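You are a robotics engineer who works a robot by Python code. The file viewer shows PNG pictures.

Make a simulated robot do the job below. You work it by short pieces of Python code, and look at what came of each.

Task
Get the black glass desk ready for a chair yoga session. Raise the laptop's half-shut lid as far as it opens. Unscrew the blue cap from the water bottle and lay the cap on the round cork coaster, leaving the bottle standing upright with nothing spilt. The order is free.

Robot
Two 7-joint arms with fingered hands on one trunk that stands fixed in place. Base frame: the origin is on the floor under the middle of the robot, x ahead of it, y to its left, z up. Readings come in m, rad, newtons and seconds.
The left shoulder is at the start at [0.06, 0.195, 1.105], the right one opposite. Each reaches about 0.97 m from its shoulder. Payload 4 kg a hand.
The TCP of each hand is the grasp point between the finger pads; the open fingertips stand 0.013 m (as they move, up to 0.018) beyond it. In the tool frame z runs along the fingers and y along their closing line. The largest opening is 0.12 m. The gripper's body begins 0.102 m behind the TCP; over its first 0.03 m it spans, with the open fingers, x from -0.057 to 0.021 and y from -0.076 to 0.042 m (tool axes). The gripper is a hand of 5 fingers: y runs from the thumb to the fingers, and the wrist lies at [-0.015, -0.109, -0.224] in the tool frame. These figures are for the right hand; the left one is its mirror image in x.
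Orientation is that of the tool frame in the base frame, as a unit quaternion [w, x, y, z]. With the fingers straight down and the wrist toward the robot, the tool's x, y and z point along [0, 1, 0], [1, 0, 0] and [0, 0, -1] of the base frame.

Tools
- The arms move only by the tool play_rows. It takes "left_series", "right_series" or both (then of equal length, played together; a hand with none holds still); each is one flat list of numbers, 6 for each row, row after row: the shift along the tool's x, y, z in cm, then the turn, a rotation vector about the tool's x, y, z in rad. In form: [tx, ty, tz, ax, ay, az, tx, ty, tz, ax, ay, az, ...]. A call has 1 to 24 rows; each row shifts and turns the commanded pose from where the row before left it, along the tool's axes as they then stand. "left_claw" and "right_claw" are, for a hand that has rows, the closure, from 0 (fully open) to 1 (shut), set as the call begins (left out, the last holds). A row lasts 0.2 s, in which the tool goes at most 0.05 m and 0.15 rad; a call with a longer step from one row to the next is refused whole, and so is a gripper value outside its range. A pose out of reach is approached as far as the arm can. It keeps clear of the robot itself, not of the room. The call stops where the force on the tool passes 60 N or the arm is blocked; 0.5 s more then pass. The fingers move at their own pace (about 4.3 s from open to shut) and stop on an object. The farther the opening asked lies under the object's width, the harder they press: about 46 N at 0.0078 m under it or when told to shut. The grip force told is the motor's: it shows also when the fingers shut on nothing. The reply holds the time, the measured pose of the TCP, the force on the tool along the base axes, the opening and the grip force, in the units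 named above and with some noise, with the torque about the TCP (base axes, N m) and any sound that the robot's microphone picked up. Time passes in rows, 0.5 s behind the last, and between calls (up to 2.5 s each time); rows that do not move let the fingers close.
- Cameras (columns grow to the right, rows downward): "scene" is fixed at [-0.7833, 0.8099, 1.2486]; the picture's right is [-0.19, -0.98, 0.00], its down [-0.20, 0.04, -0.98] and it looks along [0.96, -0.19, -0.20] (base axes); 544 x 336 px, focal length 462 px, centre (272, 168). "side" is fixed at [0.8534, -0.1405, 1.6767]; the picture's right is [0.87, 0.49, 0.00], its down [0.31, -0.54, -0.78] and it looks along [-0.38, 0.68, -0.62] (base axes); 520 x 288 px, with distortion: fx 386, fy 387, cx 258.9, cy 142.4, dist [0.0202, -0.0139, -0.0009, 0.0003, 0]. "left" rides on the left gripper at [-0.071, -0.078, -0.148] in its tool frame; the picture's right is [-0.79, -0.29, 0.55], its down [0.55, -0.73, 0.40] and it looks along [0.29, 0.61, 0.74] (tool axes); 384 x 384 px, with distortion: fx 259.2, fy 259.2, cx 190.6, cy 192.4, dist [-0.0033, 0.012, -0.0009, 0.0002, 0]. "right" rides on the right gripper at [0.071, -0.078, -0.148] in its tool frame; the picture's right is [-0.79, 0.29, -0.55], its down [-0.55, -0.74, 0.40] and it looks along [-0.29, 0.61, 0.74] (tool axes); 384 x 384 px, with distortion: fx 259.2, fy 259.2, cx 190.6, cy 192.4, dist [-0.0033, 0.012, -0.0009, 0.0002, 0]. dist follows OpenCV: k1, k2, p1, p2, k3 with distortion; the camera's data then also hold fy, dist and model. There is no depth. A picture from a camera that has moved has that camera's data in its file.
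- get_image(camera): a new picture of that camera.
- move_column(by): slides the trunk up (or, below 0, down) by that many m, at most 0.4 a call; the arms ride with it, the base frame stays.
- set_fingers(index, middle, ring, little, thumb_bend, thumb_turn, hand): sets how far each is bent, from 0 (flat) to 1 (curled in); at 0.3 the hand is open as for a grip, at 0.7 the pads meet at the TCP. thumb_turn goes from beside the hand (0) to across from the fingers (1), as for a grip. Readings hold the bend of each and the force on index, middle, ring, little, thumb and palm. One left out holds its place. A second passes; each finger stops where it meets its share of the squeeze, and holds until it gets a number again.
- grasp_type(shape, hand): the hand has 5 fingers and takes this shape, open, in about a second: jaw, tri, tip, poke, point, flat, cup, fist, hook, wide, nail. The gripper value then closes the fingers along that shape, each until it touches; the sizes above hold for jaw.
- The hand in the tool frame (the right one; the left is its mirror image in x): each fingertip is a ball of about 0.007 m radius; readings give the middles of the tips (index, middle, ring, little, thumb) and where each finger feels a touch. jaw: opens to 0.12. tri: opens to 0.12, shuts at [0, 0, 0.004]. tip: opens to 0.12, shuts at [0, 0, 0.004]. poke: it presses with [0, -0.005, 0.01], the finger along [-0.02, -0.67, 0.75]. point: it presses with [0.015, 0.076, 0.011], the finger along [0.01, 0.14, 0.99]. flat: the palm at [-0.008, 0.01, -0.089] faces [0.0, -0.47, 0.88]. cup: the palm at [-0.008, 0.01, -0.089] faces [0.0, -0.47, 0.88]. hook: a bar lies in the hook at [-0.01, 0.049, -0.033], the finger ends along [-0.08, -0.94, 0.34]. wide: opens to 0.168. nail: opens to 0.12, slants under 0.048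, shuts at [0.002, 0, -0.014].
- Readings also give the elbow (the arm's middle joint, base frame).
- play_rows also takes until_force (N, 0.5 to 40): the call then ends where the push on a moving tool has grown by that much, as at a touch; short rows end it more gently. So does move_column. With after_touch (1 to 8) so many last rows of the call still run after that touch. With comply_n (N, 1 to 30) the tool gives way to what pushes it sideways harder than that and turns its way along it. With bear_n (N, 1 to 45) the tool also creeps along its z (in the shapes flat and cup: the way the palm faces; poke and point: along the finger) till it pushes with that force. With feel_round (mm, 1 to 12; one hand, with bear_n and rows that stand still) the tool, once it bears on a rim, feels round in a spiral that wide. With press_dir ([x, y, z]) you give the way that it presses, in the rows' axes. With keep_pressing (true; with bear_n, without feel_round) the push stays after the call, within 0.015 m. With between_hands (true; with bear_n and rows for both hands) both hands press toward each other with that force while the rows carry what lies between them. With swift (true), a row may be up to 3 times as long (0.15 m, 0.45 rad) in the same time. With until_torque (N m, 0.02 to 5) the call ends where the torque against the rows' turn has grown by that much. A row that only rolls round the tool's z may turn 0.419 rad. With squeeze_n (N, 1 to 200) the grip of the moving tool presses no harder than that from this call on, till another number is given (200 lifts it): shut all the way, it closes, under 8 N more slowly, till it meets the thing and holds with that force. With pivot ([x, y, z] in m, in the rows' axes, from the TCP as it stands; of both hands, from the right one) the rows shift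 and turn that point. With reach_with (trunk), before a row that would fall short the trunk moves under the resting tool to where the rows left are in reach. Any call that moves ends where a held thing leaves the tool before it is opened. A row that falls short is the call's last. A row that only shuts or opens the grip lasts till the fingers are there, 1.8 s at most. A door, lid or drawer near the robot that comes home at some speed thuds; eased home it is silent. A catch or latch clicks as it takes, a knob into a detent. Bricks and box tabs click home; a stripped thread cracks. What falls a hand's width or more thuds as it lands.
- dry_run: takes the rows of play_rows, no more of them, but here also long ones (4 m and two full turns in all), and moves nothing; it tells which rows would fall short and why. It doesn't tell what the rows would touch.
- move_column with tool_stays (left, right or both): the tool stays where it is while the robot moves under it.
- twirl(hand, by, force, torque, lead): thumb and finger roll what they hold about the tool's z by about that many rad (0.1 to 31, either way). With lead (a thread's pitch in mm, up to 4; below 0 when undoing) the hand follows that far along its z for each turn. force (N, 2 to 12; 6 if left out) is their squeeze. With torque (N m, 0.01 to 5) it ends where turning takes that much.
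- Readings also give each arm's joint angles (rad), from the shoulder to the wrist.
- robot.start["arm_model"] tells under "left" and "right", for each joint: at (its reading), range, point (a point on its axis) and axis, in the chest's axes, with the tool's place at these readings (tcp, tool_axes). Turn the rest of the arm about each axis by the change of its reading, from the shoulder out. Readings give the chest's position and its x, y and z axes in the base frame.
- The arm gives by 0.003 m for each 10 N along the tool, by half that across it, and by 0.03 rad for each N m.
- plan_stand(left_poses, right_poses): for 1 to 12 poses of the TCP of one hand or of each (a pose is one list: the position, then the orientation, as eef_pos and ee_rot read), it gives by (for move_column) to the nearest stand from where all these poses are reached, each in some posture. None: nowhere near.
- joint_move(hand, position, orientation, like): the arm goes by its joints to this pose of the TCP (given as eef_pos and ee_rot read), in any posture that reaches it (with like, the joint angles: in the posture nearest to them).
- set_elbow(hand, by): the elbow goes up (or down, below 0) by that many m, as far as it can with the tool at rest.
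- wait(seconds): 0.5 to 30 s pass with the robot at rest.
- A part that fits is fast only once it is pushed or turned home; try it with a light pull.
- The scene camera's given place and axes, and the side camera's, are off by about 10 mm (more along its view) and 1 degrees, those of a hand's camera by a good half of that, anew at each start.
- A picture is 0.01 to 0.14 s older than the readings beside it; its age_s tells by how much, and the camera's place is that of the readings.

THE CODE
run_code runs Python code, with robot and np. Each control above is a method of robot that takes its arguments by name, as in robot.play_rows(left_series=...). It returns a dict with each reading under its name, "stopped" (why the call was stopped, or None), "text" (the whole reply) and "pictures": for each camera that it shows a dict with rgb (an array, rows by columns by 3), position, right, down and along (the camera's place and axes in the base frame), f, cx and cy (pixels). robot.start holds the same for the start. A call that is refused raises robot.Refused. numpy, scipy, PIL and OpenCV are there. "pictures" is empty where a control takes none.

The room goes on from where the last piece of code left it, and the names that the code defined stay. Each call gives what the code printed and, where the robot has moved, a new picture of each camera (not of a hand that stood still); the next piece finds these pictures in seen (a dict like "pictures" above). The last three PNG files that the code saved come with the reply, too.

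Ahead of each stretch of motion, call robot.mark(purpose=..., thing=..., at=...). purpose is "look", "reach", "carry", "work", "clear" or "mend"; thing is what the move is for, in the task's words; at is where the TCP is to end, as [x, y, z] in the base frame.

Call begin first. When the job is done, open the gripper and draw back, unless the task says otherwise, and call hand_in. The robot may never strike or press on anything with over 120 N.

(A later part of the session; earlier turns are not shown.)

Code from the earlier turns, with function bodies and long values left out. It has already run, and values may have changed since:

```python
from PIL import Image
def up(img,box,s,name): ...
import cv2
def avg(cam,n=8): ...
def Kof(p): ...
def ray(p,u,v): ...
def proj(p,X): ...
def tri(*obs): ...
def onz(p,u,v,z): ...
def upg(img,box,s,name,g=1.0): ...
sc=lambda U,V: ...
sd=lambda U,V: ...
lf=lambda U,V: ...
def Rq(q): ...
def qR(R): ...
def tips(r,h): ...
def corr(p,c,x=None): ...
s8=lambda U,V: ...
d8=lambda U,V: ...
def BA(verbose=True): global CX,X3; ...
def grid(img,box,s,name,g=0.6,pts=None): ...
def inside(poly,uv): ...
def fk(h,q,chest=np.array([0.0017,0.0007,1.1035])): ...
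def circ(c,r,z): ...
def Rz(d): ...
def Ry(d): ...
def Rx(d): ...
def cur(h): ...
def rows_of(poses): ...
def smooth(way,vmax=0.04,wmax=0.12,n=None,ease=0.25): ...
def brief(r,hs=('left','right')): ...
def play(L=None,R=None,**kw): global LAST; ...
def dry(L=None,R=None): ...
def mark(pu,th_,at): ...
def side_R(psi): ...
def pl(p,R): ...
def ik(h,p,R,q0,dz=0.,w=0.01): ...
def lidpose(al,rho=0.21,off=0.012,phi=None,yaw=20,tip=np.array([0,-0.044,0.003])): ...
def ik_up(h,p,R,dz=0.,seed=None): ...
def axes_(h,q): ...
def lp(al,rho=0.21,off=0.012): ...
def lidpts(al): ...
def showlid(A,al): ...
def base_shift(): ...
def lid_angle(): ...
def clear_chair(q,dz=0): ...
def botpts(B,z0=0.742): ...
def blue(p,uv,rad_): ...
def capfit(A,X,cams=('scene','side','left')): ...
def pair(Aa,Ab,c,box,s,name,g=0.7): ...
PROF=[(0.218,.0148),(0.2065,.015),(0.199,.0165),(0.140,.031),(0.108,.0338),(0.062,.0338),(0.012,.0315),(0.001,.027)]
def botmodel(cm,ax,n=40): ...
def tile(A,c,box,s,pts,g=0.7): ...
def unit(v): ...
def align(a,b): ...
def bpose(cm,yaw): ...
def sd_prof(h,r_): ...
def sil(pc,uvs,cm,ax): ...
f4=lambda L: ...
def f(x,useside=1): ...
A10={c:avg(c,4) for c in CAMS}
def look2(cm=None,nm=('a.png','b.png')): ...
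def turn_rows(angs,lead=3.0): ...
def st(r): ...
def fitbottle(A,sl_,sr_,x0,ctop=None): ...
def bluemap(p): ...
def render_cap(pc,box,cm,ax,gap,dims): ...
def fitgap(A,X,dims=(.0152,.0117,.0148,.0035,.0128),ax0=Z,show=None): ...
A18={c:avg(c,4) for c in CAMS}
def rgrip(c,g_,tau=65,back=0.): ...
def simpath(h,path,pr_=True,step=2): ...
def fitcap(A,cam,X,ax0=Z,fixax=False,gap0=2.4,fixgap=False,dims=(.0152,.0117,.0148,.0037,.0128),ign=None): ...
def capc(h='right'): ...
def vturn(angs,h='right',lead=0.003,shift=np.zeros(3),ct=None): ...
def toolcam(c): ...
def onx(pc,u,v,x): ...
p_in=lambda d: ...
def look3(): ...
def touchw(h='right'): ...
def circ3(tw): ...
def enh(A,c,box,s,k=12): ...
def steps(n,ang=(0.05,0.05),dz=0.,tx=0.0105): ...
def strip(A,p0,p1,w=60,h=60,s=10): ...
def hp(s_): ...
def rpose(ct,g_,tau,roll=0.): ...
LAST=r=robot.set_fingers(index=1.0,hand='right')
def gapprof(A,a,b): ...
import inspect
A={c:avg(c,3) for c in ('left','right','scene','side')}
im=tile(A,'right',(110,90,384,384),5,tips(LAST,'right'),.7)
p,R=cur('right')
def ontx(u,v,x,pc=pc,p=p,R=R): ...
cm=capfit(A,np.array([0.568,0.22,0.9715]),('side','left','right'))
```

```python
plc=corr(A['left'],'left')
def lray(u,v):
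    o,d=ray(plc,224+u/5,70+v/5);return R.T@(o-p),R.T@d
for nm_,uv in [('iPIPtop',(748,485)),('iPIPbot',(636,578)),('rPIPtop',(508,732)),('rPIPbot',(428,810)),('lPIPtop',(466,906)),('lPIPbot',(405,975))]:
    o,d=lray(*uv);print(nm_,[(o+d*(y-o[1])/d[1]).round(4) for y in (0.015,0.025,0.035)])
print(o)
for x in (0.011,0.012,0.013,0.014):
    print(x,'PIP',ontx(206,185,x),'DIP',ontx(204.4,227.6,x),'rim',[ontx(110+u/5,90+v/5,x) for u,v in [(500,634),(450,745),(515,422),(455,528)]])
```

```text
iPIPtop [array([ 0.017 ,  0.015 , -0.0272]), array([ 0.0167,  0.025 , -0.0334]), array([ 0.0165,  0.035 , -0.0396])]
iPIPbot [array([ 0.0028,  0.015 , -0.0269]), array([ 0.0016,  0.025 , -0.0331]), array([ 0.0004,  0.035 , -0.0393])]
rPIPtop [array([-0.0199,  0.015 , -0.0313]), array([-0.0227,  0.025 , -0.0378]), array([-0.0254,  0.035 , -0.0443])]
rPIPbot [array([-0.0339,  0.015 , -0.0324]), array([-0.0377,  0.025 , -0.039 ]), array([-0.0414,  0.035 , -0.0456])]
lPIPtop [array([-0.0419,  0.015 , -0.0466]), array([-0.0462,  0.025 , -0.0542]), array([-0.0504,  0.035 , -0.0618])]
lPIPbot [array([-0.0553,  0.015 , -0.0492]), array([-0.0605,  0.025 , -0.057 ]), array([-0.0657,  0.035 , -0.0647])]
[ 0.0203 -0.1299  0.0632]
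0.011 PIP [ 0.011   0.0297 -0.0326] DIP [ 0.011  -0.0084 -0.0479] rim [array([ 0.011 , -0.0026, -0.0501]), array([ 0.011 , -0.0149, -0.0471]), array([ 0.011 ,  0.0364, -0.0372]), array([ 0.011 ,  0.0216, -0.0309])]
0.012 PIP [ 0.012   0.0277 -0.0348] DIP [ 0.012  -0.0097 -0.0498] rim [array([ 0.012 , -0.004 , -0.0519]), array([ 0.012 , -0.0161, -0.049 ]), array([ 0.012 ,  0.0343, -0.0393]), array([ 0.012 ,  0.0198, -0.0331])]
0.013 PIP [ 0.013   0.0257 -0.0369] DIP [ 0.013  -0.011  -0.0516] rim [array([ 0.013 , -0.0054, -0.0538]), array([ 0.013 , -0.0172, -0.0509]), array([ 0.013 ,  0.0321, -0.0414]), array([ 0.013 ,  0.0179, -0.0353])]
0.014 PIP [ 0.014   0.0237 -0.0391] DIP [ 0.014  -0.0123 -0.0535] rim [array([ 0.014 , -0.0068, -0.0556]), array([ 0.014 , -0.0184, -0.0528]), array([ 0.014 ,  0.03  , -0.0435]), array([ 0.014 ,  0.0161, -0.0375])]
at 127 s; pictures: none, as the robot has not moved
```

```python
print(PROF)
def tray(u,v,h='right',A=A):
    p,R=cur(h);o,d=ray(corr(A[h],h),u,v);o=R.T@(o-p);d=R.T@d
    if h=='left': o=o*[-1,1,1];d=d*[-1,1,1]
    return o,d
def sph(a,b,x,h='right'):
    o,d1=tray(*a,h);_,d2=tray(*b,h);m=unit(d1+d2);t=(x-o[0])/m[0];return (o+m*t).round(4),round(t*np.sin(np.arccos(d1@m)),4)
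f5=lambda u,v:(110+u/5,90+v/5)
for x in (-0.002,-0.008):
    print('x',x)
    for nm_,a,b in [('base',(1010,432),(1160,850)),('meta1',(800,500),(990,965)),('meta2',(620,665),(860,1050)),('meta3',(520,850),(740,1125)),('MCP',(440,1000),(630,1205)),('prox',(320,1045),(440,1270))]:
        print(' ',nm_,sph(f5(*a),f5(*b),x))
for nm_,a,b in [('iprox0',(790,205),(850,350)),('iprox1',(640,335),(720,440)),('iprox2',(540,440),(610,530))]:
    print(nm_,sph(f5(*a),f5(*b),0.007))
Image.fromarray(tile(A,'left',(0,110,260,370),5,tips(LAST,'left'),.7)).save('a.png')
```

```text
[(0.218, 0.0148), (0.2065, 0.015), (0.199, 0.0165), (0.14, 0.031), (0.108, 0.0338), (0.062, 0.0338), (0.012, 0.0315), (0.001, 0.027)]
x -0.002
  base (array([-0.002 , -0.0158, -0.1039]), np.float64(0.0143))
  meta1 (array([-0.002 , -0.0178, -0.0885]), np.float64(0.0178))
  meta2 (array([-0.002 , -0.0251, -0.0739]), np.float64(0.0169))
  meta3 (array([-0.002 , -0.035 , -0.0638]), np.float64(0.0132))
  MCP (array([-0.002 , -0.0439, -0.055 ]), np.float64(0.0106))
  prox (array([-0.002 , -0.0478, -0.0335]), np.float64(0.0108))
x -0.008
  base (array([-0.008 , -0.0103, -0.1   ]), np.float64(0.0156))
  meta1 (array([-0.008 , -0.0125, -0.0832]), np.float64(0.0195))
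  meta2 (array([-0.008 , -0.0204, -0.0672]), np.float64(0.0184))
  meta3 (array([-0.008 , -0.0312, -0.0562]), np.float64(0.0144))
  MCP (array([-0.008 , -0.041 , -0.0465]), np.float64(0.0116))
  prox (array([-0.008 , -0.0452, -0.0231]), np.float64(0.0118))
iprox0 (array([ 0.007 ,  0.0305, -0.0837]), np.float64(0.0077))
iprox1 (array([ 0.007 ,  0.0275, -0.0648]), np.float64(0.0071))
iprox2 (array([ 0.007 ,  0.0218, -0.0492]), np.float64(0.0065))
at 127 s; pictures: a.png
```

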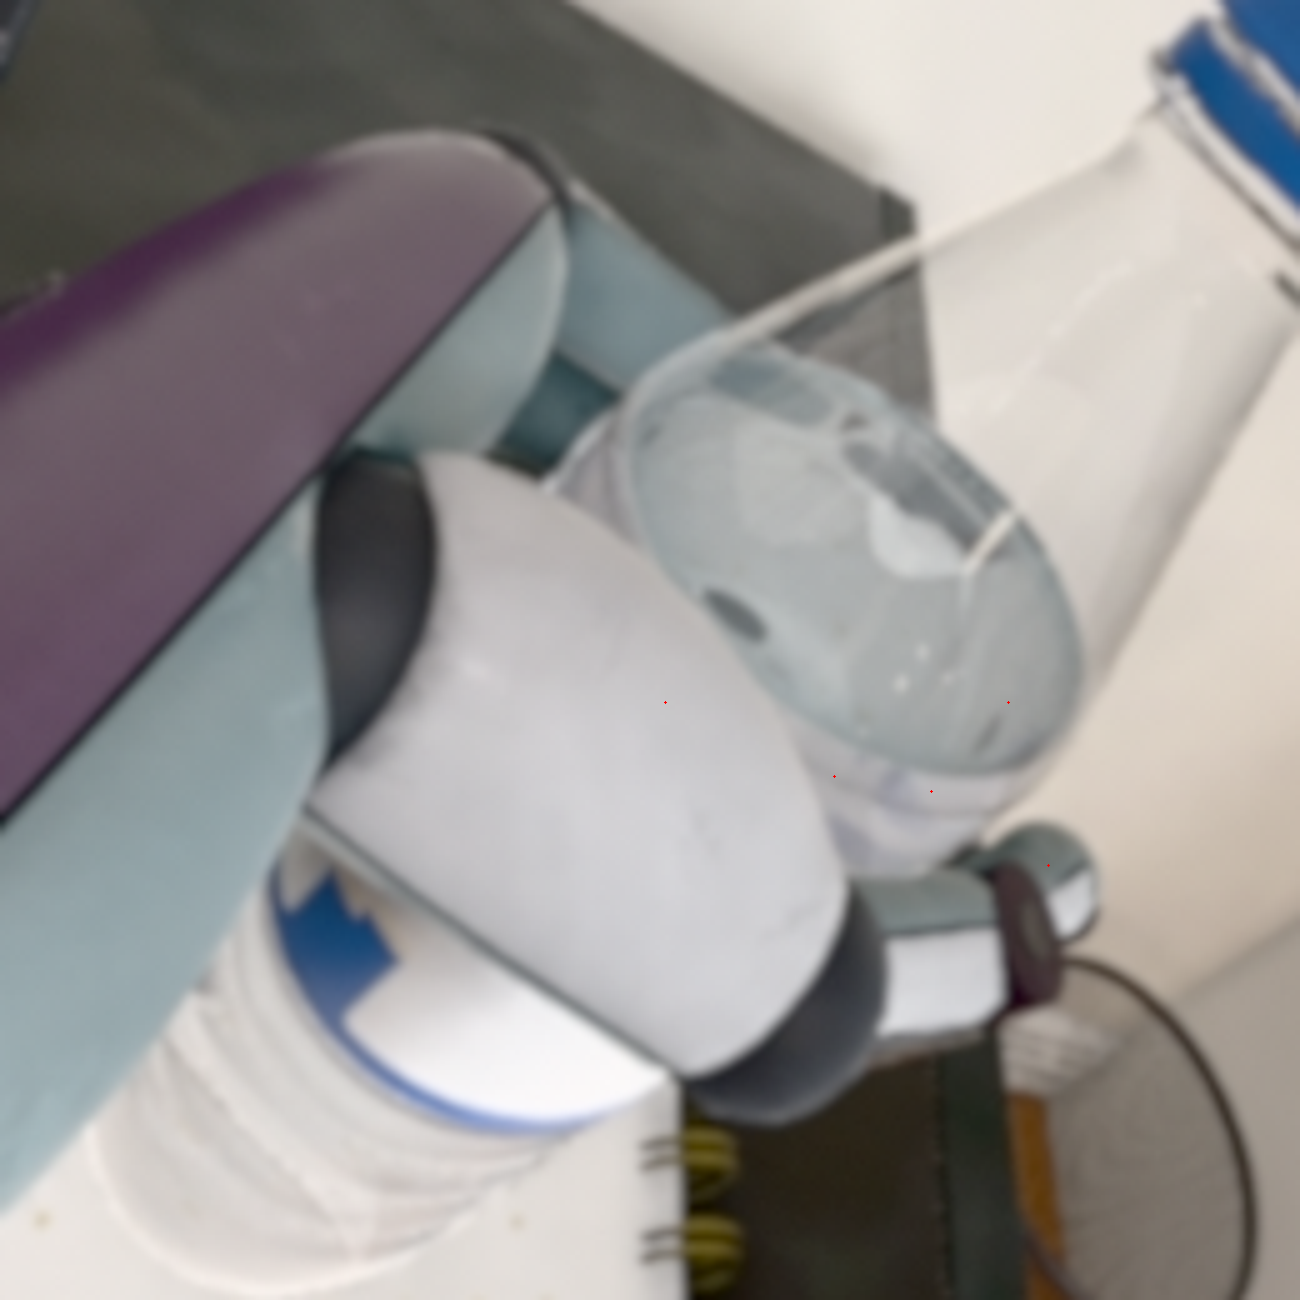

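```python
ims=[]
for k in ['A10','A11','A15','A18','A19','A20','A24','A25']:
    D=globals()[k];print(k,list(D.keys()))
    if 'right' in D: ims.append(tile(D,'right',(0,0,384,384),1,None,.7))
while len(ims)%4: ims.append(ims[0]*0)
Image.fromarray(np.vstack([np.hstack(ims[i:i+4]) for i in range(0,len(ims),4)])).save('a.png')
ims=[]
for k in ['A10','A11','A15','A18','A19','A20','A24','A25','A27','A29','A31','A33']:
    D=globals()[k]
    if 'left' in D: ims.append(tile(D,'left',(0,0,384,384),1,None,.7))
while len(ims)%4: ims.append(ims[0]*0)
Image.fromarray(np.vstack([np.hstack(ims[i:i+4]) for i in range(0,len(ims),4)])).save('b.png')
```

```text
A10 ['scene', 'side', 'left', 'right']
A11 ['left', 'right']
A15 ['scene', 'side', 'left', 'right']
A18 ['scene', 'side', 'left', 'right']
A19 ['scene', 'side', 'left', 'right']
A20 ['left', 'right']
A24 ['right', 'left', 'scene']
A25 ['left', 'right']
at 127 s; pictures: a.png, b.png
```

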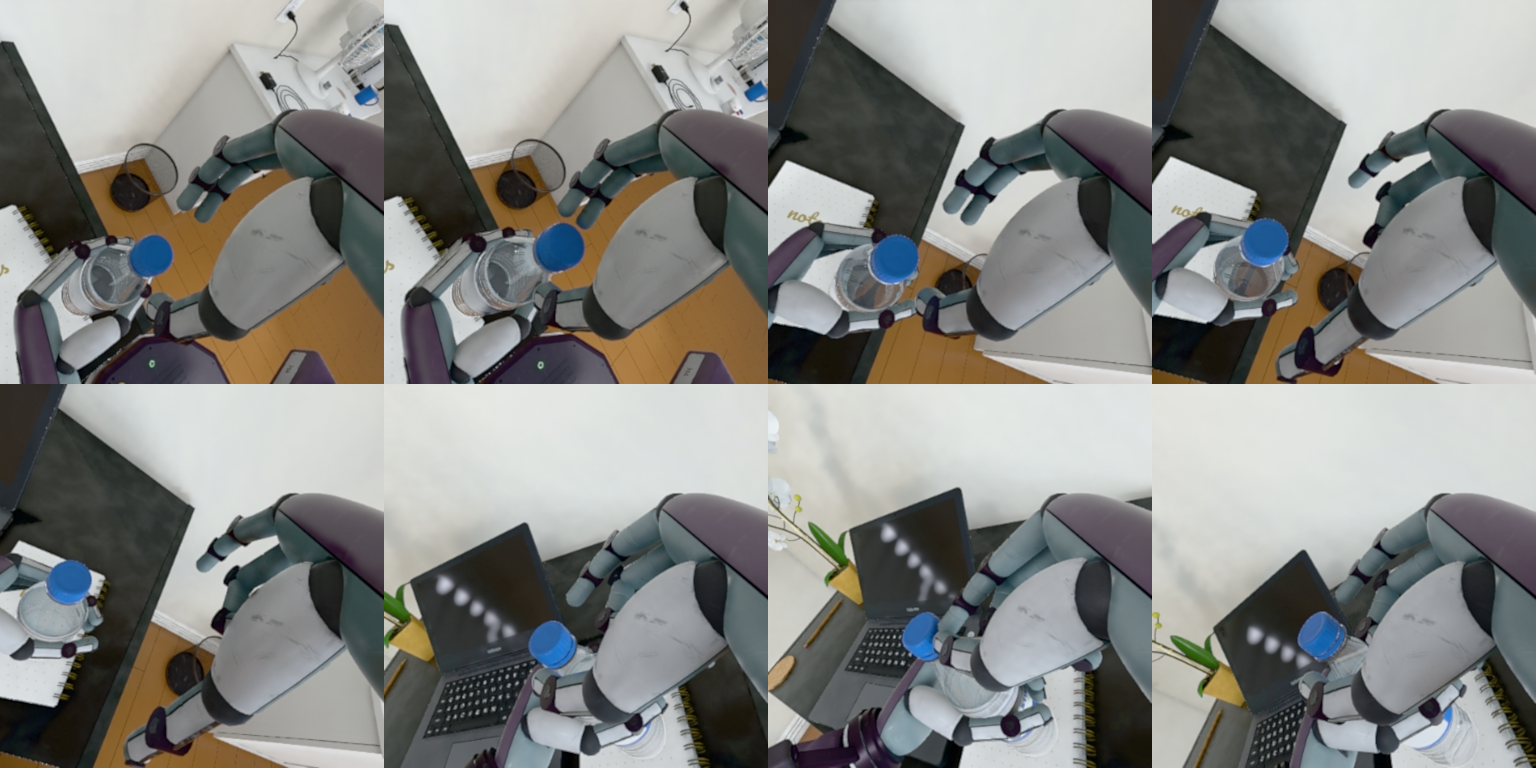

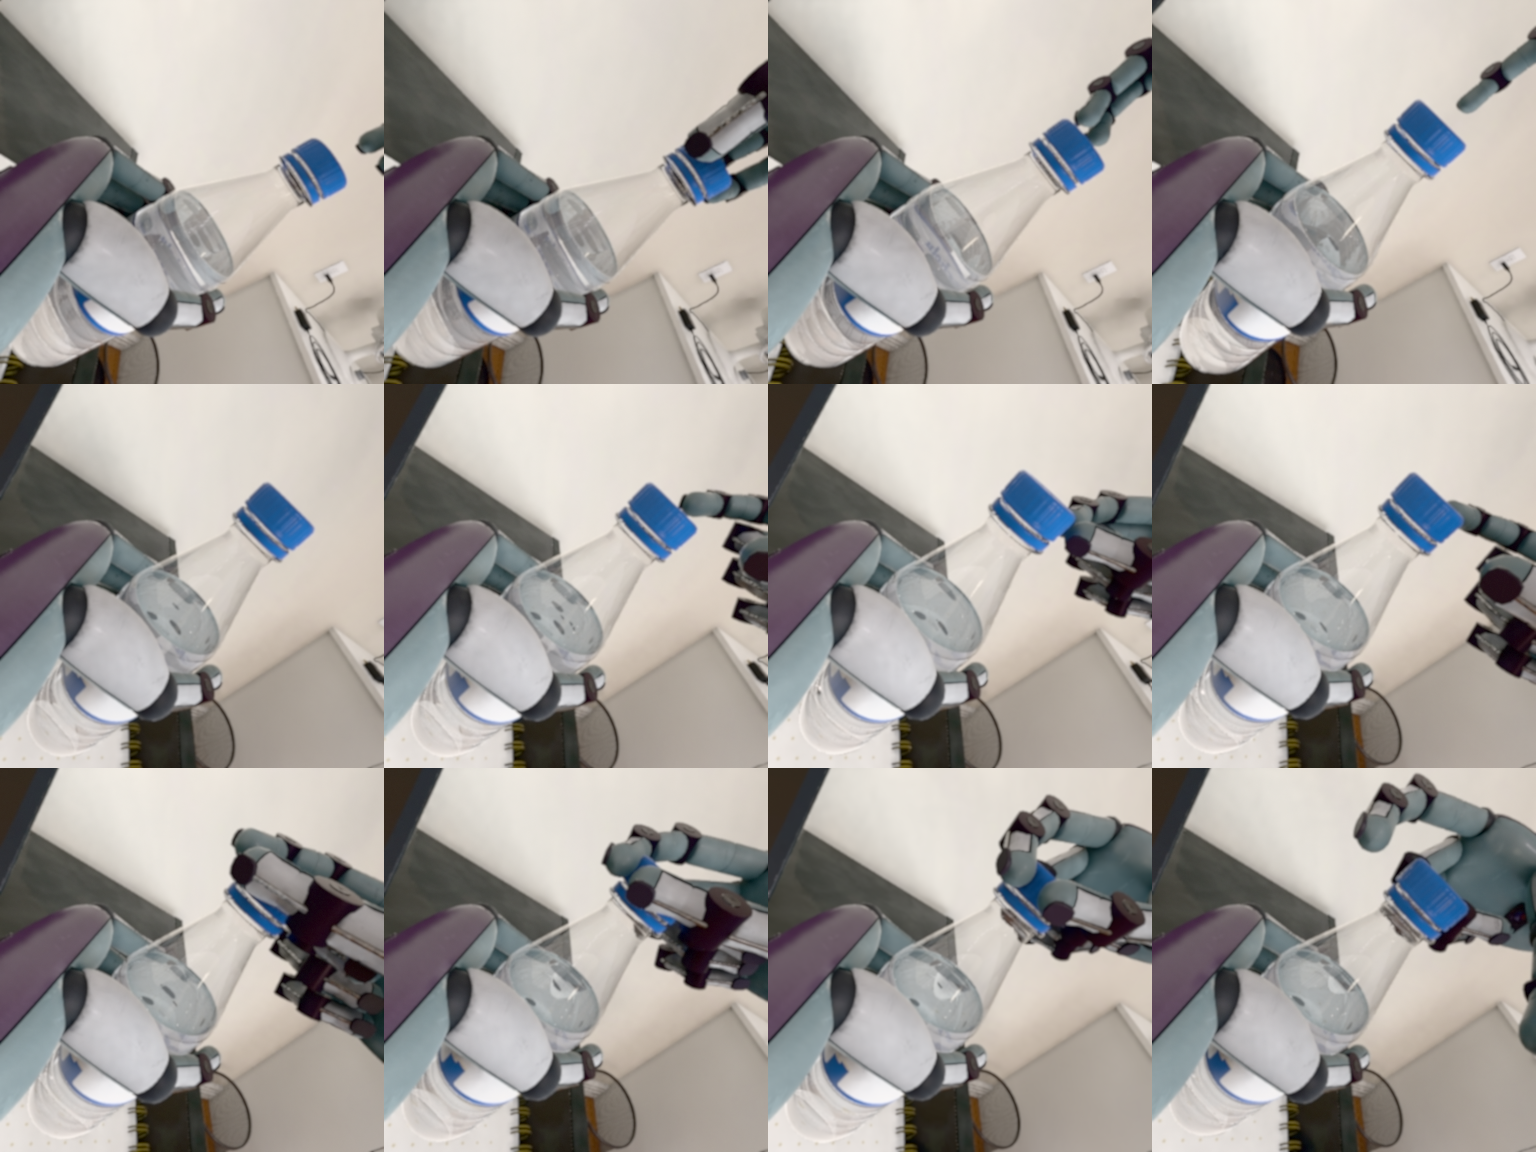

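```python
def toolpose(D,h):
    p0,R0_=cur(h);c0=A[h];M0=np.c_[c0['right'],c0['down'],c0['along']];Mt=R0_.T@M0;ot=R0_.T@(np.array(c0['position'])-p0)
    c=D[h];M=np.c_[c['right'],c['down'],c['along']];Rr=M@Mt.T;return np.array(c['position'])-Rr@ot,Rr
def plan(D,cam,h,x,pose=None,s=5000):
    pp,Rr=pose or toolpose(D,h);ys=np.arange(-0.075,0.065,1/s);zs=np.arange(0.02,-0.14,-1/s);Y,Zz=np.meshgrid(ys,zs)
    W=pp+np.c_[np.full(Y.size,x),Y.ravel(),Zz.ravel()]@Rr.T
    uv=proj(corr(D[cam],cam),W).reshape(*Y.shape,2).astype(np.float32)
    a=(255*(np.clip(D[cam]['rgb'],0,255)/255)**.6).astype(np.uint8);im=cv2.remap(a,uv[...,0],uv[...,1],cv2.INTER_CUBIC)
    for y in np.arange(-0.07,0.061,0.01):
        for z in np.arange(-0.13,0.011,0.01):
            cv2.circle(im,(int((y+0.075)*s),int((0.02-z)*s)),3 if abs(y)<1e-6 or abs(round(z*100))%5==0 else 1,(255,0,0),-1)
    return im
Image.fromarray(np.hstack([plan(A10,'right','left',0.0),plan(A18,'right','left',0.0)])).save('a.png')
for D in (A10,A18):
    pp,Rr=toolpose(D,'left');print(Rr.T@(np.array(D['right']['position'])-pp))
```

```text
[-0.2897  0.0314 -0.1218]
[-0.2688 -0.0619 -0.1379]
at 127 s; pictures: a.png
```

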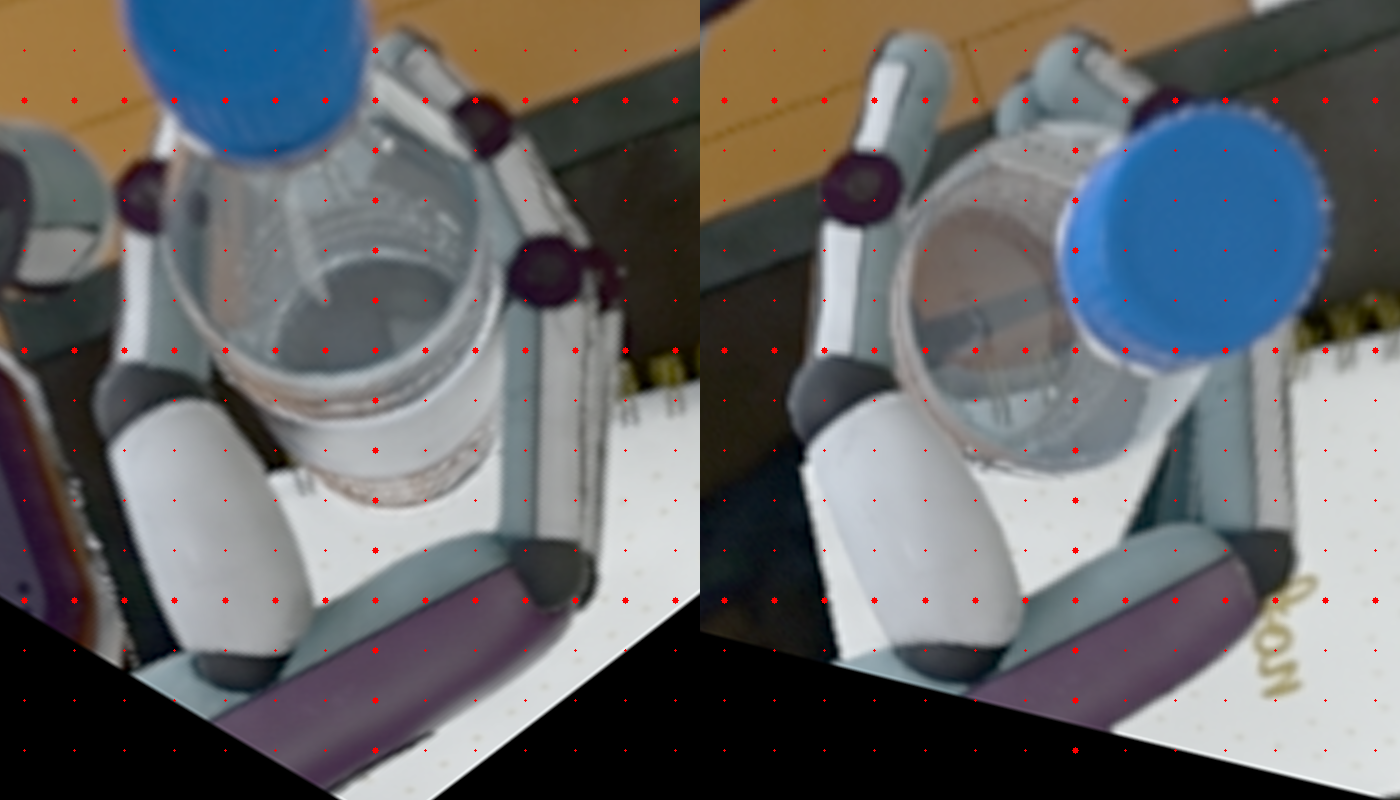

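```python
cg=np.array([0.5672,0.2198,0.9745])
CTW=[0.003,0.005,-0.071]
for g0 in (-40,-30,-20):
    way=[cur('right'),rpose([0.004,-0.002,-0.01],(g0-18)/2,80),rpose(CTW,g0,72)]
    pa=smooth(way,vmax=0.015,wmax=0.06)
    pa2=pa+[rpose(CTW,g,72) for g in np.arange(g0+7,46,7)]
    print(g0,len(pa),len(pa2));simpath('right',pa2,True,3)
    print(dry(R=pa2[:25]))
```

```text
-40 12 24
0 [0.568 0.183 0.969] [-0.03  0.67  0.74  2.17  0.23 -0.94  0.7 ] 0.0 [ 0.3  -0.25  1.2 ]
3 [0.569 0.202 0.969] [-0.13  0.69  0.72  2.1   0.41 -0.99  0.59] 0.0 [ 0.3  -0.23  1.21]
6 [0.577 0.236 0.968] [-0.29  0.77  0.69  1.94  0.68 -1.09  0.38] 0.0 [ 0.31 -0.18  1.2 ]
9 [0.6   0.267 0.954] [-0.39  0.89  0.67  1.73  0.86 -1.16  0.19] 0.0 [ 0.32 -0.14  1.18]
12 [0.599 0.278 0.95 ] [-0.36  0.88  0.68  1.72  0.83 -1.05  0.15] 0.0 [ 0.32 -0.15  1.18]
15 [0.576 0.286 0.95 ] [-0.2   0.82  0.73  1.82  0.59 -0.66  0.18] 0.0 [ 0.33 -0.2   1.19]
18 [0.552 0.285 0.95 ] [ 0.01  0.86  0.87  1.79  0.31 -0.25  0.19] 0.0 [ 0.34 -0.24  1.16]
21 [0.53  0.275 0.95 ] [0.14 1.   1.01 1.63 0.13 0.23 0.11] 0.0 [ 0.37 -0.27  1.11]
23 [0.517 0.264 0.95 ] [0.14 1.11 1.06 1.45 0.06 0.57 0.06] 0.0 [ 0.39 -0.26  1.08]
every row is in reach
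right fingertips at the last pose, as now bent (base frame): [[0.551, 0.211, 0.975], [0.547, 0.296, 0.938], [0.561, 0.198, 0.95], [0.567, 0.194, 0.94], [0.47, 0.222, 0.946]]
-30 11 21
0 [0.568 0.183 0.969] [-0.03  0.67  0.74  2.17  0.23 -0.94  0.7 ] 0.0 [ 0.3  -0.25  1.2 ]
3 [0.57  0.208 0.969] [-0.14  0.69  0.71  2.09  0.41 -0.95  0.57] 0.0 [ 0.3  -0.23  1.21]
6 [0.579 0.249 0.965] [-0.29  0.76  0.67  1.92  0.66 -0.97  0.35] 0.0 [ 0.31 -0.18  1.2 ]
9 [0.595 0.278 0.951] [-0.37  0.85  0.64  1.75  0.8  -0.98  0.19] 0.0 [ 0.32 -0.15  1.19]
12 [0.581 0.285 0.95 ] [-0.27  0.81  0.67  1.81  0.64 -0.72  0.21] 0.0 [ 0.32 -0.18  1.19]
15 [0.556 0.286 0.95 ] [-0.05  0.83  0.81  1.81  0.33 -0.33  0.24] 0.0 [ 0.34 -0.23  1.17]
18 [0.534 0.277 0.95 ] [0.13 0.98 1.   1.68 0.11 0.13 0.17] 0.0 [ 0.37 -0.27  1.12]
20 [0.521 0.268 0.95 ] [0.16 1.09 1.07 1.52 0.04 0.47 0.1 ] 0.0 [ 0.38 -0.26  1.08]
every row is in reach
right fingertips at the last pose, as now bent (base frame): [[0.551, 0.212, 0.975], [0.552, 0.297, 0.938], [0.56, 0.199, 0.95], [0.566, 0.193, 0.94], [0.47, 0.229, 0.946]]
-20 11 20
0 [0.568 0.183 0.969] [-0.03  0.67  0.74  2.17  0.23 -0.94  0.7 ] 0.0 [ 0.3  -0.25  1.2 ]
3 [0.57  0.208 0.969] [-0.11  0.69  0.71  2.09  0.34 -0.9   0.6 ] 0.0 [ 0.3  -0.23  1.21]
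6 [0.576 0.249 0.965] [-0.25  0.73  0.66  1.94  0.54 -0.83  0.41] 0.0 [ 0.3  -0.2   1.21]
9 [0.585 0.282 0.951] [-0.34  0.79  0.61  1.8   0.69 -0.78  0.25] 0.0 [ 0.31 -0.17  1.2 ]
12 [0.569 0.287 0.95 ] [-0.21  0.78  0.67  1.83  0.47 -0.53  0.29] 0.0 [ 0.32 -0.2   1.19]
15 [0.545 0.283 0.95 ] [ 0.05  0.89  0.9   1.78  0.15 -0.14  0.28] 0.0 [ 0.35 -0.25  1.15]
18 [0.524 0.271 0.95 ] [ 0.17  1.07  1.07  1.58 -0.01  0.36  0.17] 0.0 [ 0.38 -0.27  1.09]
19 [0.518 0.265 0.95 ] [ 0.17  1.13  1.11  1.49 -0.04  0.53  0.13] 0.0 [ 0.39 -0.26  1.07]
every row is in reach
right fingertips at the last pose, as now bent (base frame): [[0.551, 0.212, 0.975], [0.548, 0.296, 0.938], [0.561, 0.198, 0.95], [0.567, 0.194, 0.94], [0.47, 0.224, 0.946]]
at 127 s; pictures: scene, side
```

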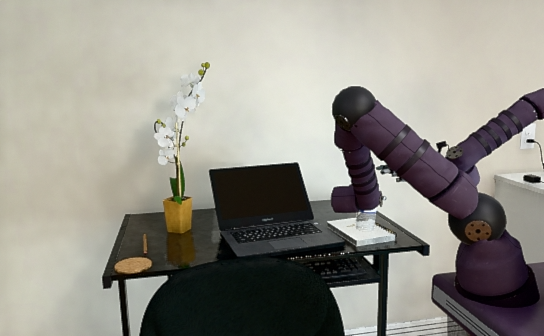

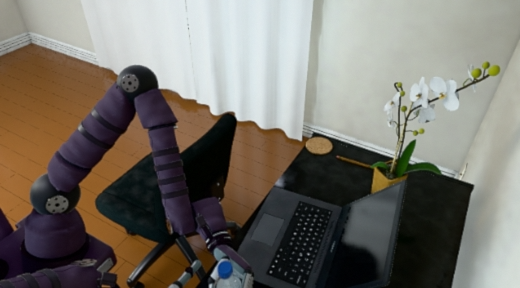

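```python
G0=-28
mark('reach','blue cap',rpose(CTW,G0,72)[0])
LAST=robot.set_fingers(index=0.56,middle=0.2,ring=0.2,little=0.2,thumb_bend=0.5,hand='right');print(LAST['clock'],LAST['right_bend'])
if LAST['right_bend'][3]>0.3:
    LAST=robot.set_fingers(index=0.56,middle=0.2,ring=0.2,little=0.2,thumb_bend=0.5,hand='right')
brief(LAST)
```

```text
128.2 [0.75, 0.2, 0.67, 0.7, 0.49, 0.99]
t 129.7 stopped None
  left {'eef_pos': [0.5855, 0.1828, 0.8692], 'ee_rot': [0.486, 0.481, 0.64, -0.349], 'wrist_force': [-1.3, -1.1, 5.4], 'mean force': [-1.15, -0.38, 5.34], 'torque': [0.08, 0.19, 0.02], 'grip_width': 0.0105, 'finger_force': 29.6, 'bend': [0.72, 0.74, 0.71, 0.63, 0.63, 1.0], 'finger forces': [28.8, 0.0, 0.1, 4.1, 34.2, 0.0], 'fingertips': [[-0.0049, -0.0005, 0.001], [0.0103, -0.0076, -0.0015], [0.0254, 0.0026, -0.002], [0.0423, 0.0208, -0.0174], [-0.0005, -0.0244, 0.0027]], 'touch': [[-0.0093, 0.026, -0.0486], None, None, [0.0438, 0.0199, -0.0218], [0.0003, -0.0336, -0.0425]], 'joint angles': [1.002, 0.459, 0.723, 2.36, -1.038, -0.682, 1.278], 'elbow': [0.1785, 0.4314, 1.1923]}
  right {'eef_pos': [0.5675, 0.1832, 0.9689], 'ee_rot': [-0.404, 0.594, 0.427, 0.55], 'wrist_force': [0.2, 0.2, 0.9], 'mean force': [0.14, 0.12, 0.11], 'torque': [0.01, 0.01, -0.02], 'grip_width': 0.0511, 'finger_force': 0.1, 'bend': [0.56, 0.2, 0.22, 0.39, 0.48, 0.99], 'finger forces': [0.0, 0.1, 0.0, 0.0, 0.0, 0.1], 'fingertips': [[0.0058, 0.0278, 0.0049], [-0.01, 0.0878, 0.0029], [-0.0288, 0.0821, -0.0032], [-0.0446, 0.0571, -0.0152], [0.0024, -0.0377, 0.0043]], 'joint angles': [-0.026, 0.668, 0.738, 2.175, 0.222, -0.944, 0.709], 'elbow': [0.2993, -0.2519, 1.2072]}
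   {'chest position': [0.0006, 0.0004, 0.9513]} | clock: 129.7 | chest axes: [[1.0, 0.0, -0.0014], [0.0, 1.0, -0.0008], [0.0014, 0.0008, 1.0]]
at 130 s; pictures: scene, right, side
```

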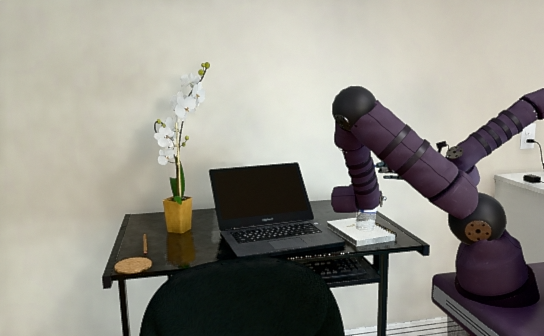

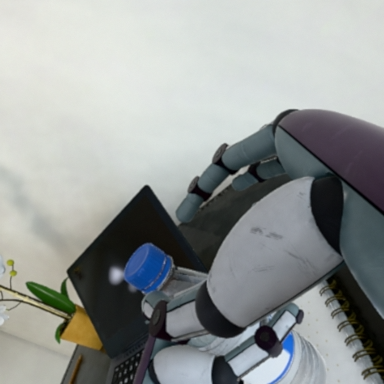

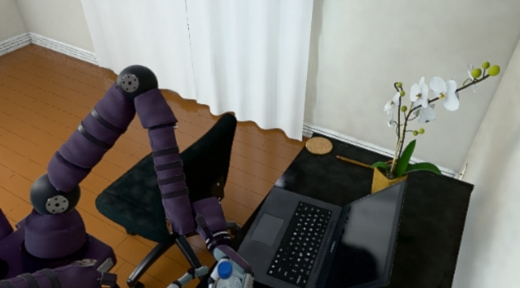

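```python
r=robot.get_image(camera='left');print(r['text'][:1500])
A={c:avg(c,3) for c in ('left','right','side')}
print(capfit(A,np.array([0.568,0.22,0.9715]),('side','left','right')))
Image.fromarray(np.hstack([tile(A,'left',(0,0,384,384),2,tips(LAST,'right'),.7),tile(A,'right',(0,0,384,384),2,tips(LAST,'right'),.7)])).save('a.png')
```

```text
taken
(array([0.5668, 0.2195, 0.9716]), [0.0017, 0.0014, 0.0027])
at 130 s; pictures: a.png
```

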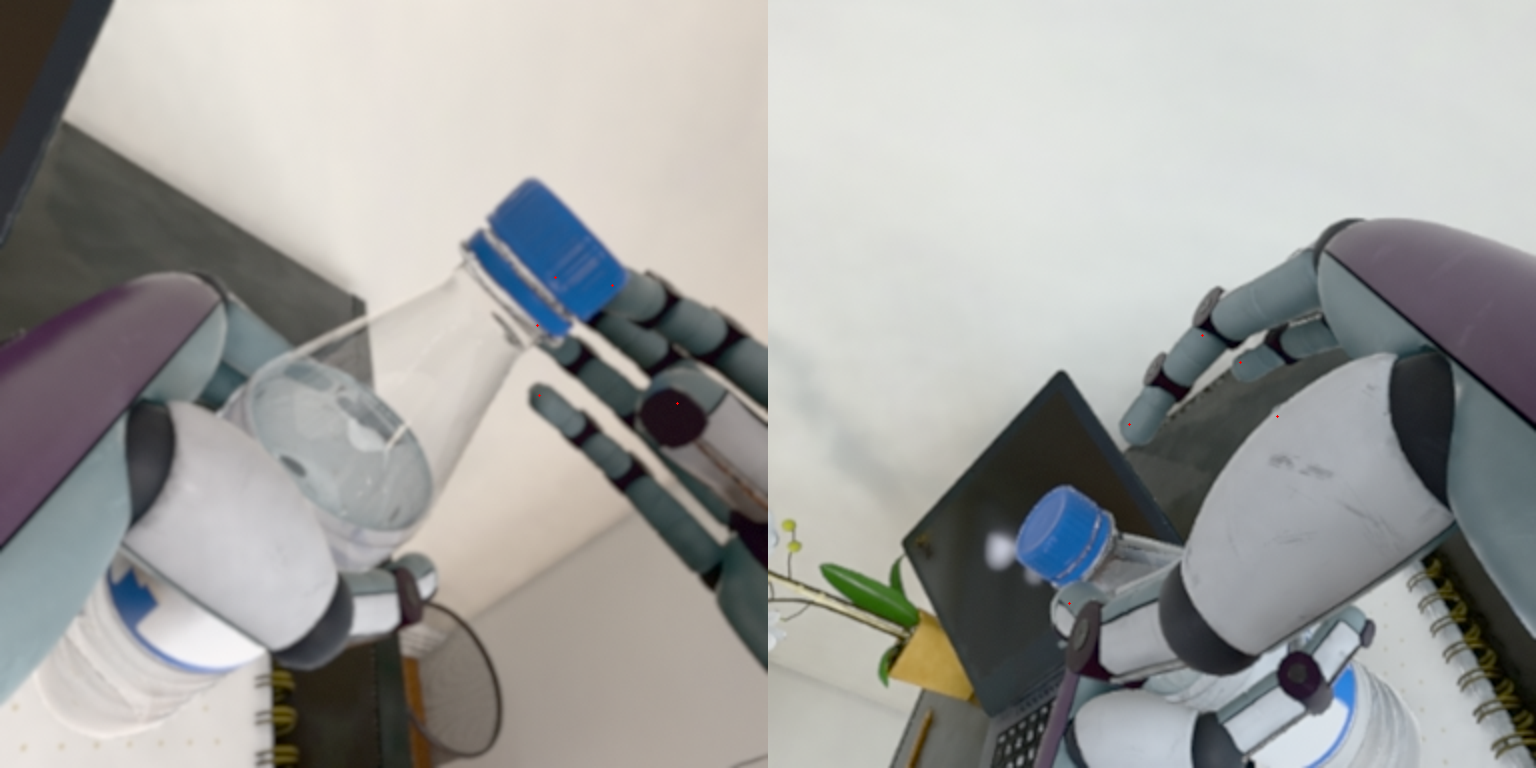

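```python
cg=np.array([0.567,0.2195,0.9745])
way=[cur('right'),rpose([0.004,-0.004,-0.005],-22,80),rpose([0.003,0.003,-0.056],G0,72)]
r=play(R=smooth(way,vmax=0.015,wmax=0.06),squeeze_n=200);brief(r)
A={c:avg(c,3) for c in ('left','right','side')}
Image.fromarray(np.hstack([tile(A,'left',(0,0,384,384),2,tips(LAST,'right'),.7),tile(A,'right',(0,0,384,384),2,tips(LAST,'right'),.7)])).save('a.png')
Image.fromarray(tile(A,'side',(150,200,300,288),8,tips(LAST,'right'),.6)).save('b.png')
```

```text
t 132.1 stopped None
  left {'eef_pos': [0.5849, 0.1832, 0.8689], 'ee_rot': [0.487, 0.482, 0.64, -0.349], 'wrist_force': [0.2, -1.4, 8.5], 'torque': [0.1, 0.07, 0.01], 'grip_width': 0.011, 'finger_force': 29.7, 'bend': [0.73, 0.74, 0.71, 0.63, 0.63, 1.0], 'finger forces': [30.4, 0.0, 0.0, 2.9, 34.4, 0.0], 'fingertips': [[-0.0023, -0.0012, 0.0009], [0.0103, -0.0076, -0.0015], [0.0254, 0.0026, -0.002], [0.0423, 0.0208, -0.0174], [0.0017, -0.0236, 0.0024]], 'touch': [[-0.0062, 0.0267, -0.048], None, None, [0.0439, 0.02, -0.0219], [0.0001, -0.0327, -0.044]], 'joint angles': [1.002, 0.457, 0.723, 2.358, -1.038, -0.682, 1.278], 'elbow': [0.1755, 0.4278, 1.1881]}
  right {'eef_pos': [0.5881, 0.2672, 0.9539], 'ee_rot': [-0.302, 0.694, 0.417, 0.503], 'wrist_force': [0.0, -0.6, 0.4], 'torque': [0.0, 0.01, -0.01], 'grip_width': 0.0511, 'finger_force': 0.0, 'bend': [0.56, 0.2, 0.2, 0.2, 0.43, 0.98], 'finger forces': [0.0, 0.0, 0.1, 0.0, 0.0, 0.0], 'fingertips': [[0.0058, 0.0278, 0.0049], [-0.01, 0.0878, 0.0029], [-0.0293, 0.0863, -0.0044], [-0.0481, 0.078, -0.0249], [0.0024, -0.0377, 0.0043]], 'joint angles': [-0.361, 0.791, 0.621, 1.812, 0.796, -0.932, 0.216], 'elbow': [0.3091, -0.1634, 1.2047]}
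   {"right joints allow a turn about the tool's z of": [5.76, -6.283], 'chest position': [0.0006, 0.0006, 0.9514]} | clock: 132.1 | chest axes: [[1.0, 0.0, -0.0013], [0.0, 1.0, -0.0011], [0.0013, 0.0011, 1.0]]
at 132 s; pictures: scene, right, side, a.png, b.png
```

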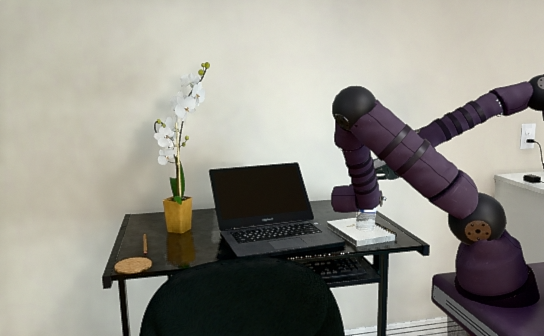

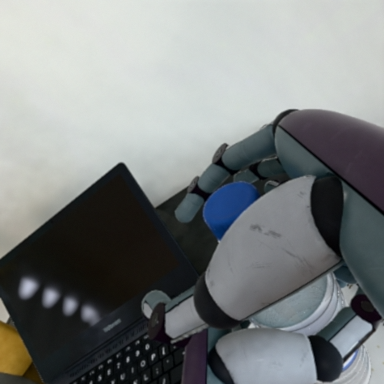

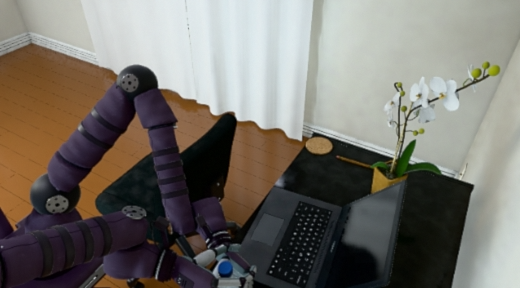

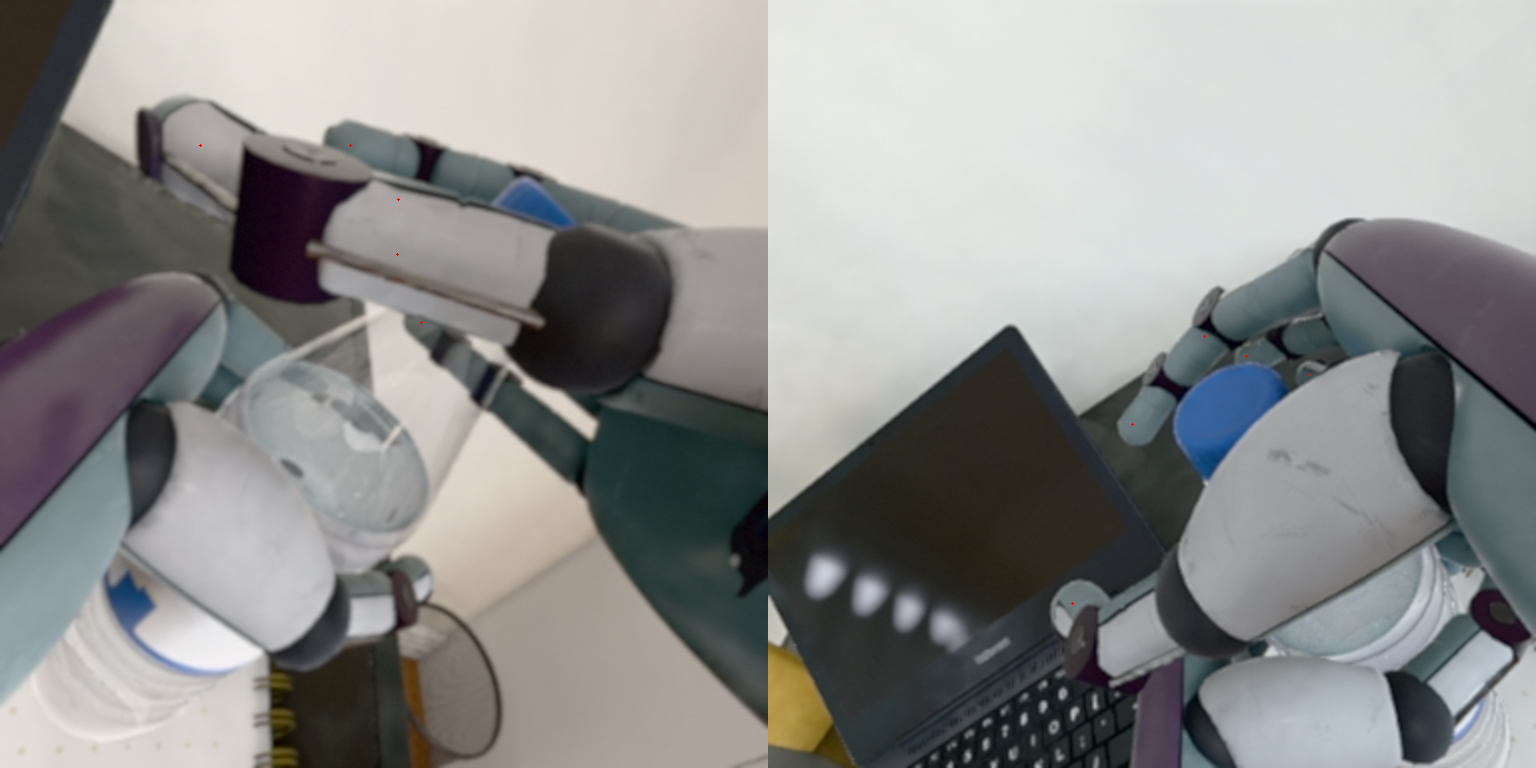

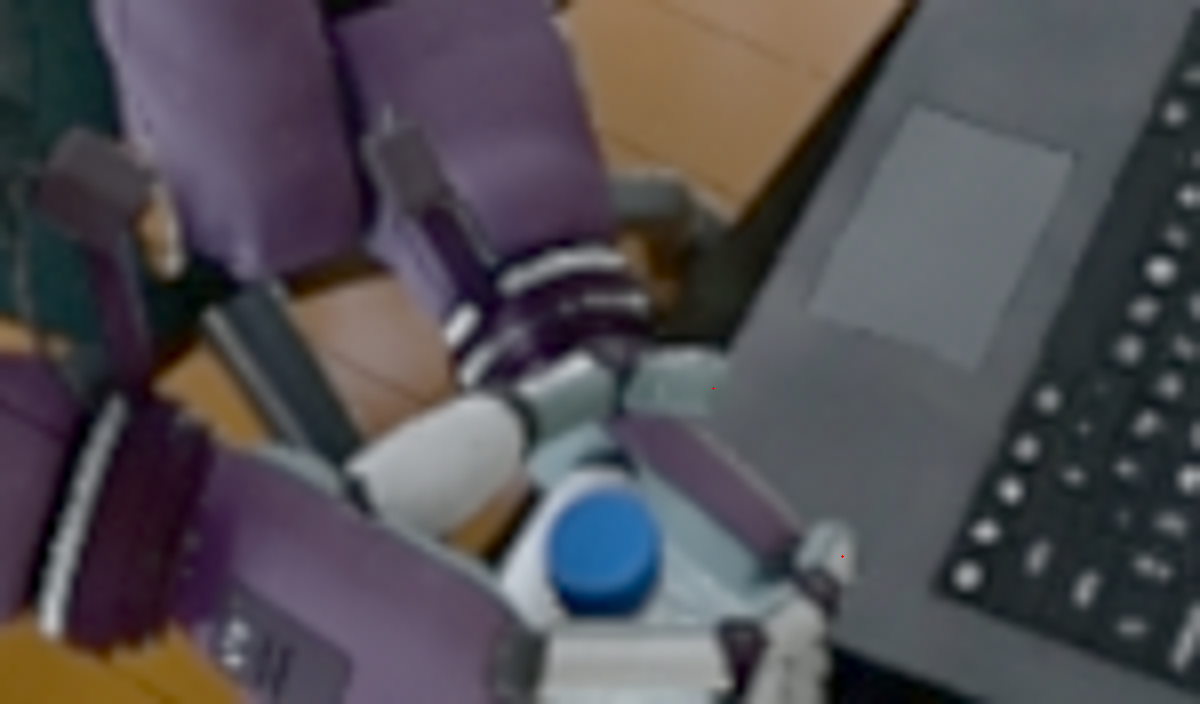

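```python
r=play(R=smooth([cur('right'),rpose([0.003,0.004,-0.070],G0,72)],n=4),until_force=1.5);brief(r)
A={c:avg(c,3) for c in ('left','right','side')}
Image.fromarray(np.hstack([tile(A,'left',(0,0,384,384),2,tips(LAST,'right'),.7),tile(A,'right',(0,0,384,384),2,tips(LAST,'right'),.7)])).save('a.png')
Image.fromarray(tile(A,'side',(150,200,300,288),8,tips(LAST,'right'),.6)).save('b.png')
```

```text
t 133.3 stopped None
  left {'eef_pos': [0.5855, 0.183, 0.8698], 'ee_rot': [0.488, 0.481, 0.639, -0.349], 'wrist_force': [1.7, -1.5, 5.4], 'torque': [0.02, 0.03, 0.0], 'grip_width': 0.0103, 'finger_force': 30.2, 'bend': [0.72, 0.74, 0.71, 0.62, 0.63, 1.0], 'finger forces': [27.2, 0.1, 0.0, 3.7, 33.0, 0.1], 'fingertips': [[-0.0045, -0.0012, 0.001], [0.0103, -0.0076, -0.0015], [0.0254, 0.0026, -0.002], [0.0431, 0.022, -0.0165], [0.0018, -0.0226, 0.0019]], 'touch': [[-0.0111, 0.0265, -0.0492], None, None, [0.0453, 0.0213, -0.0232], [0.0009, -0.0343, -0.0427]], 'joint angles': [1.002, 0.461, 0.723, 2.358, -1.04, -0.686, 1.274], 'elbow': [0.18, 0.4298, 1.1899]}
  right {'eef_pos': [0.5945, 0.2807, 0.9507], 'ee_rot': [-0.303, 0.694, 0.417, 0.503], 'wrist_force': [-0.7, 0.4, -0.2], 'torque': [0.0, 0.01, 0.02], 'grip_width': 0.0511, 'finger_force': 0.1, 'bend': [0.56, 0.2, 0.2, 0.2, 0.43, 0.98], 'finger forces': [0.0, 0.0, 0.0, 0.0, 0.0, 0.0], 'fingertips': [[0.0058, 0.0278, 0.0049], [-0.01, 0.0878, 0.0029], [-0.0293, 0.0863, -0.0044], [-0.0481, 0.078, -0.0249], [0.0024, -0.0377, 0.0043]], 'joint angles': [-0.379, 0.826, 0.614, 1.763, 0.796, -0.93, 0.201], 'elbow': [0.3119, -0.1538, 1.1945]}
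   {"right joints allow a turn about the tool's z of": [4.538, -6.283], 'chest position': [0.0009, 0.0008, 0.9514]} | clock: 133.3 | chest axes: [[1.0, -0.0001, -0.0016], [0.0001, 1.0, -0.0012], [0.0016, 0.0012, 1.0]]
at 133 s; pictures: scene, right, side, a.png, b.png
```

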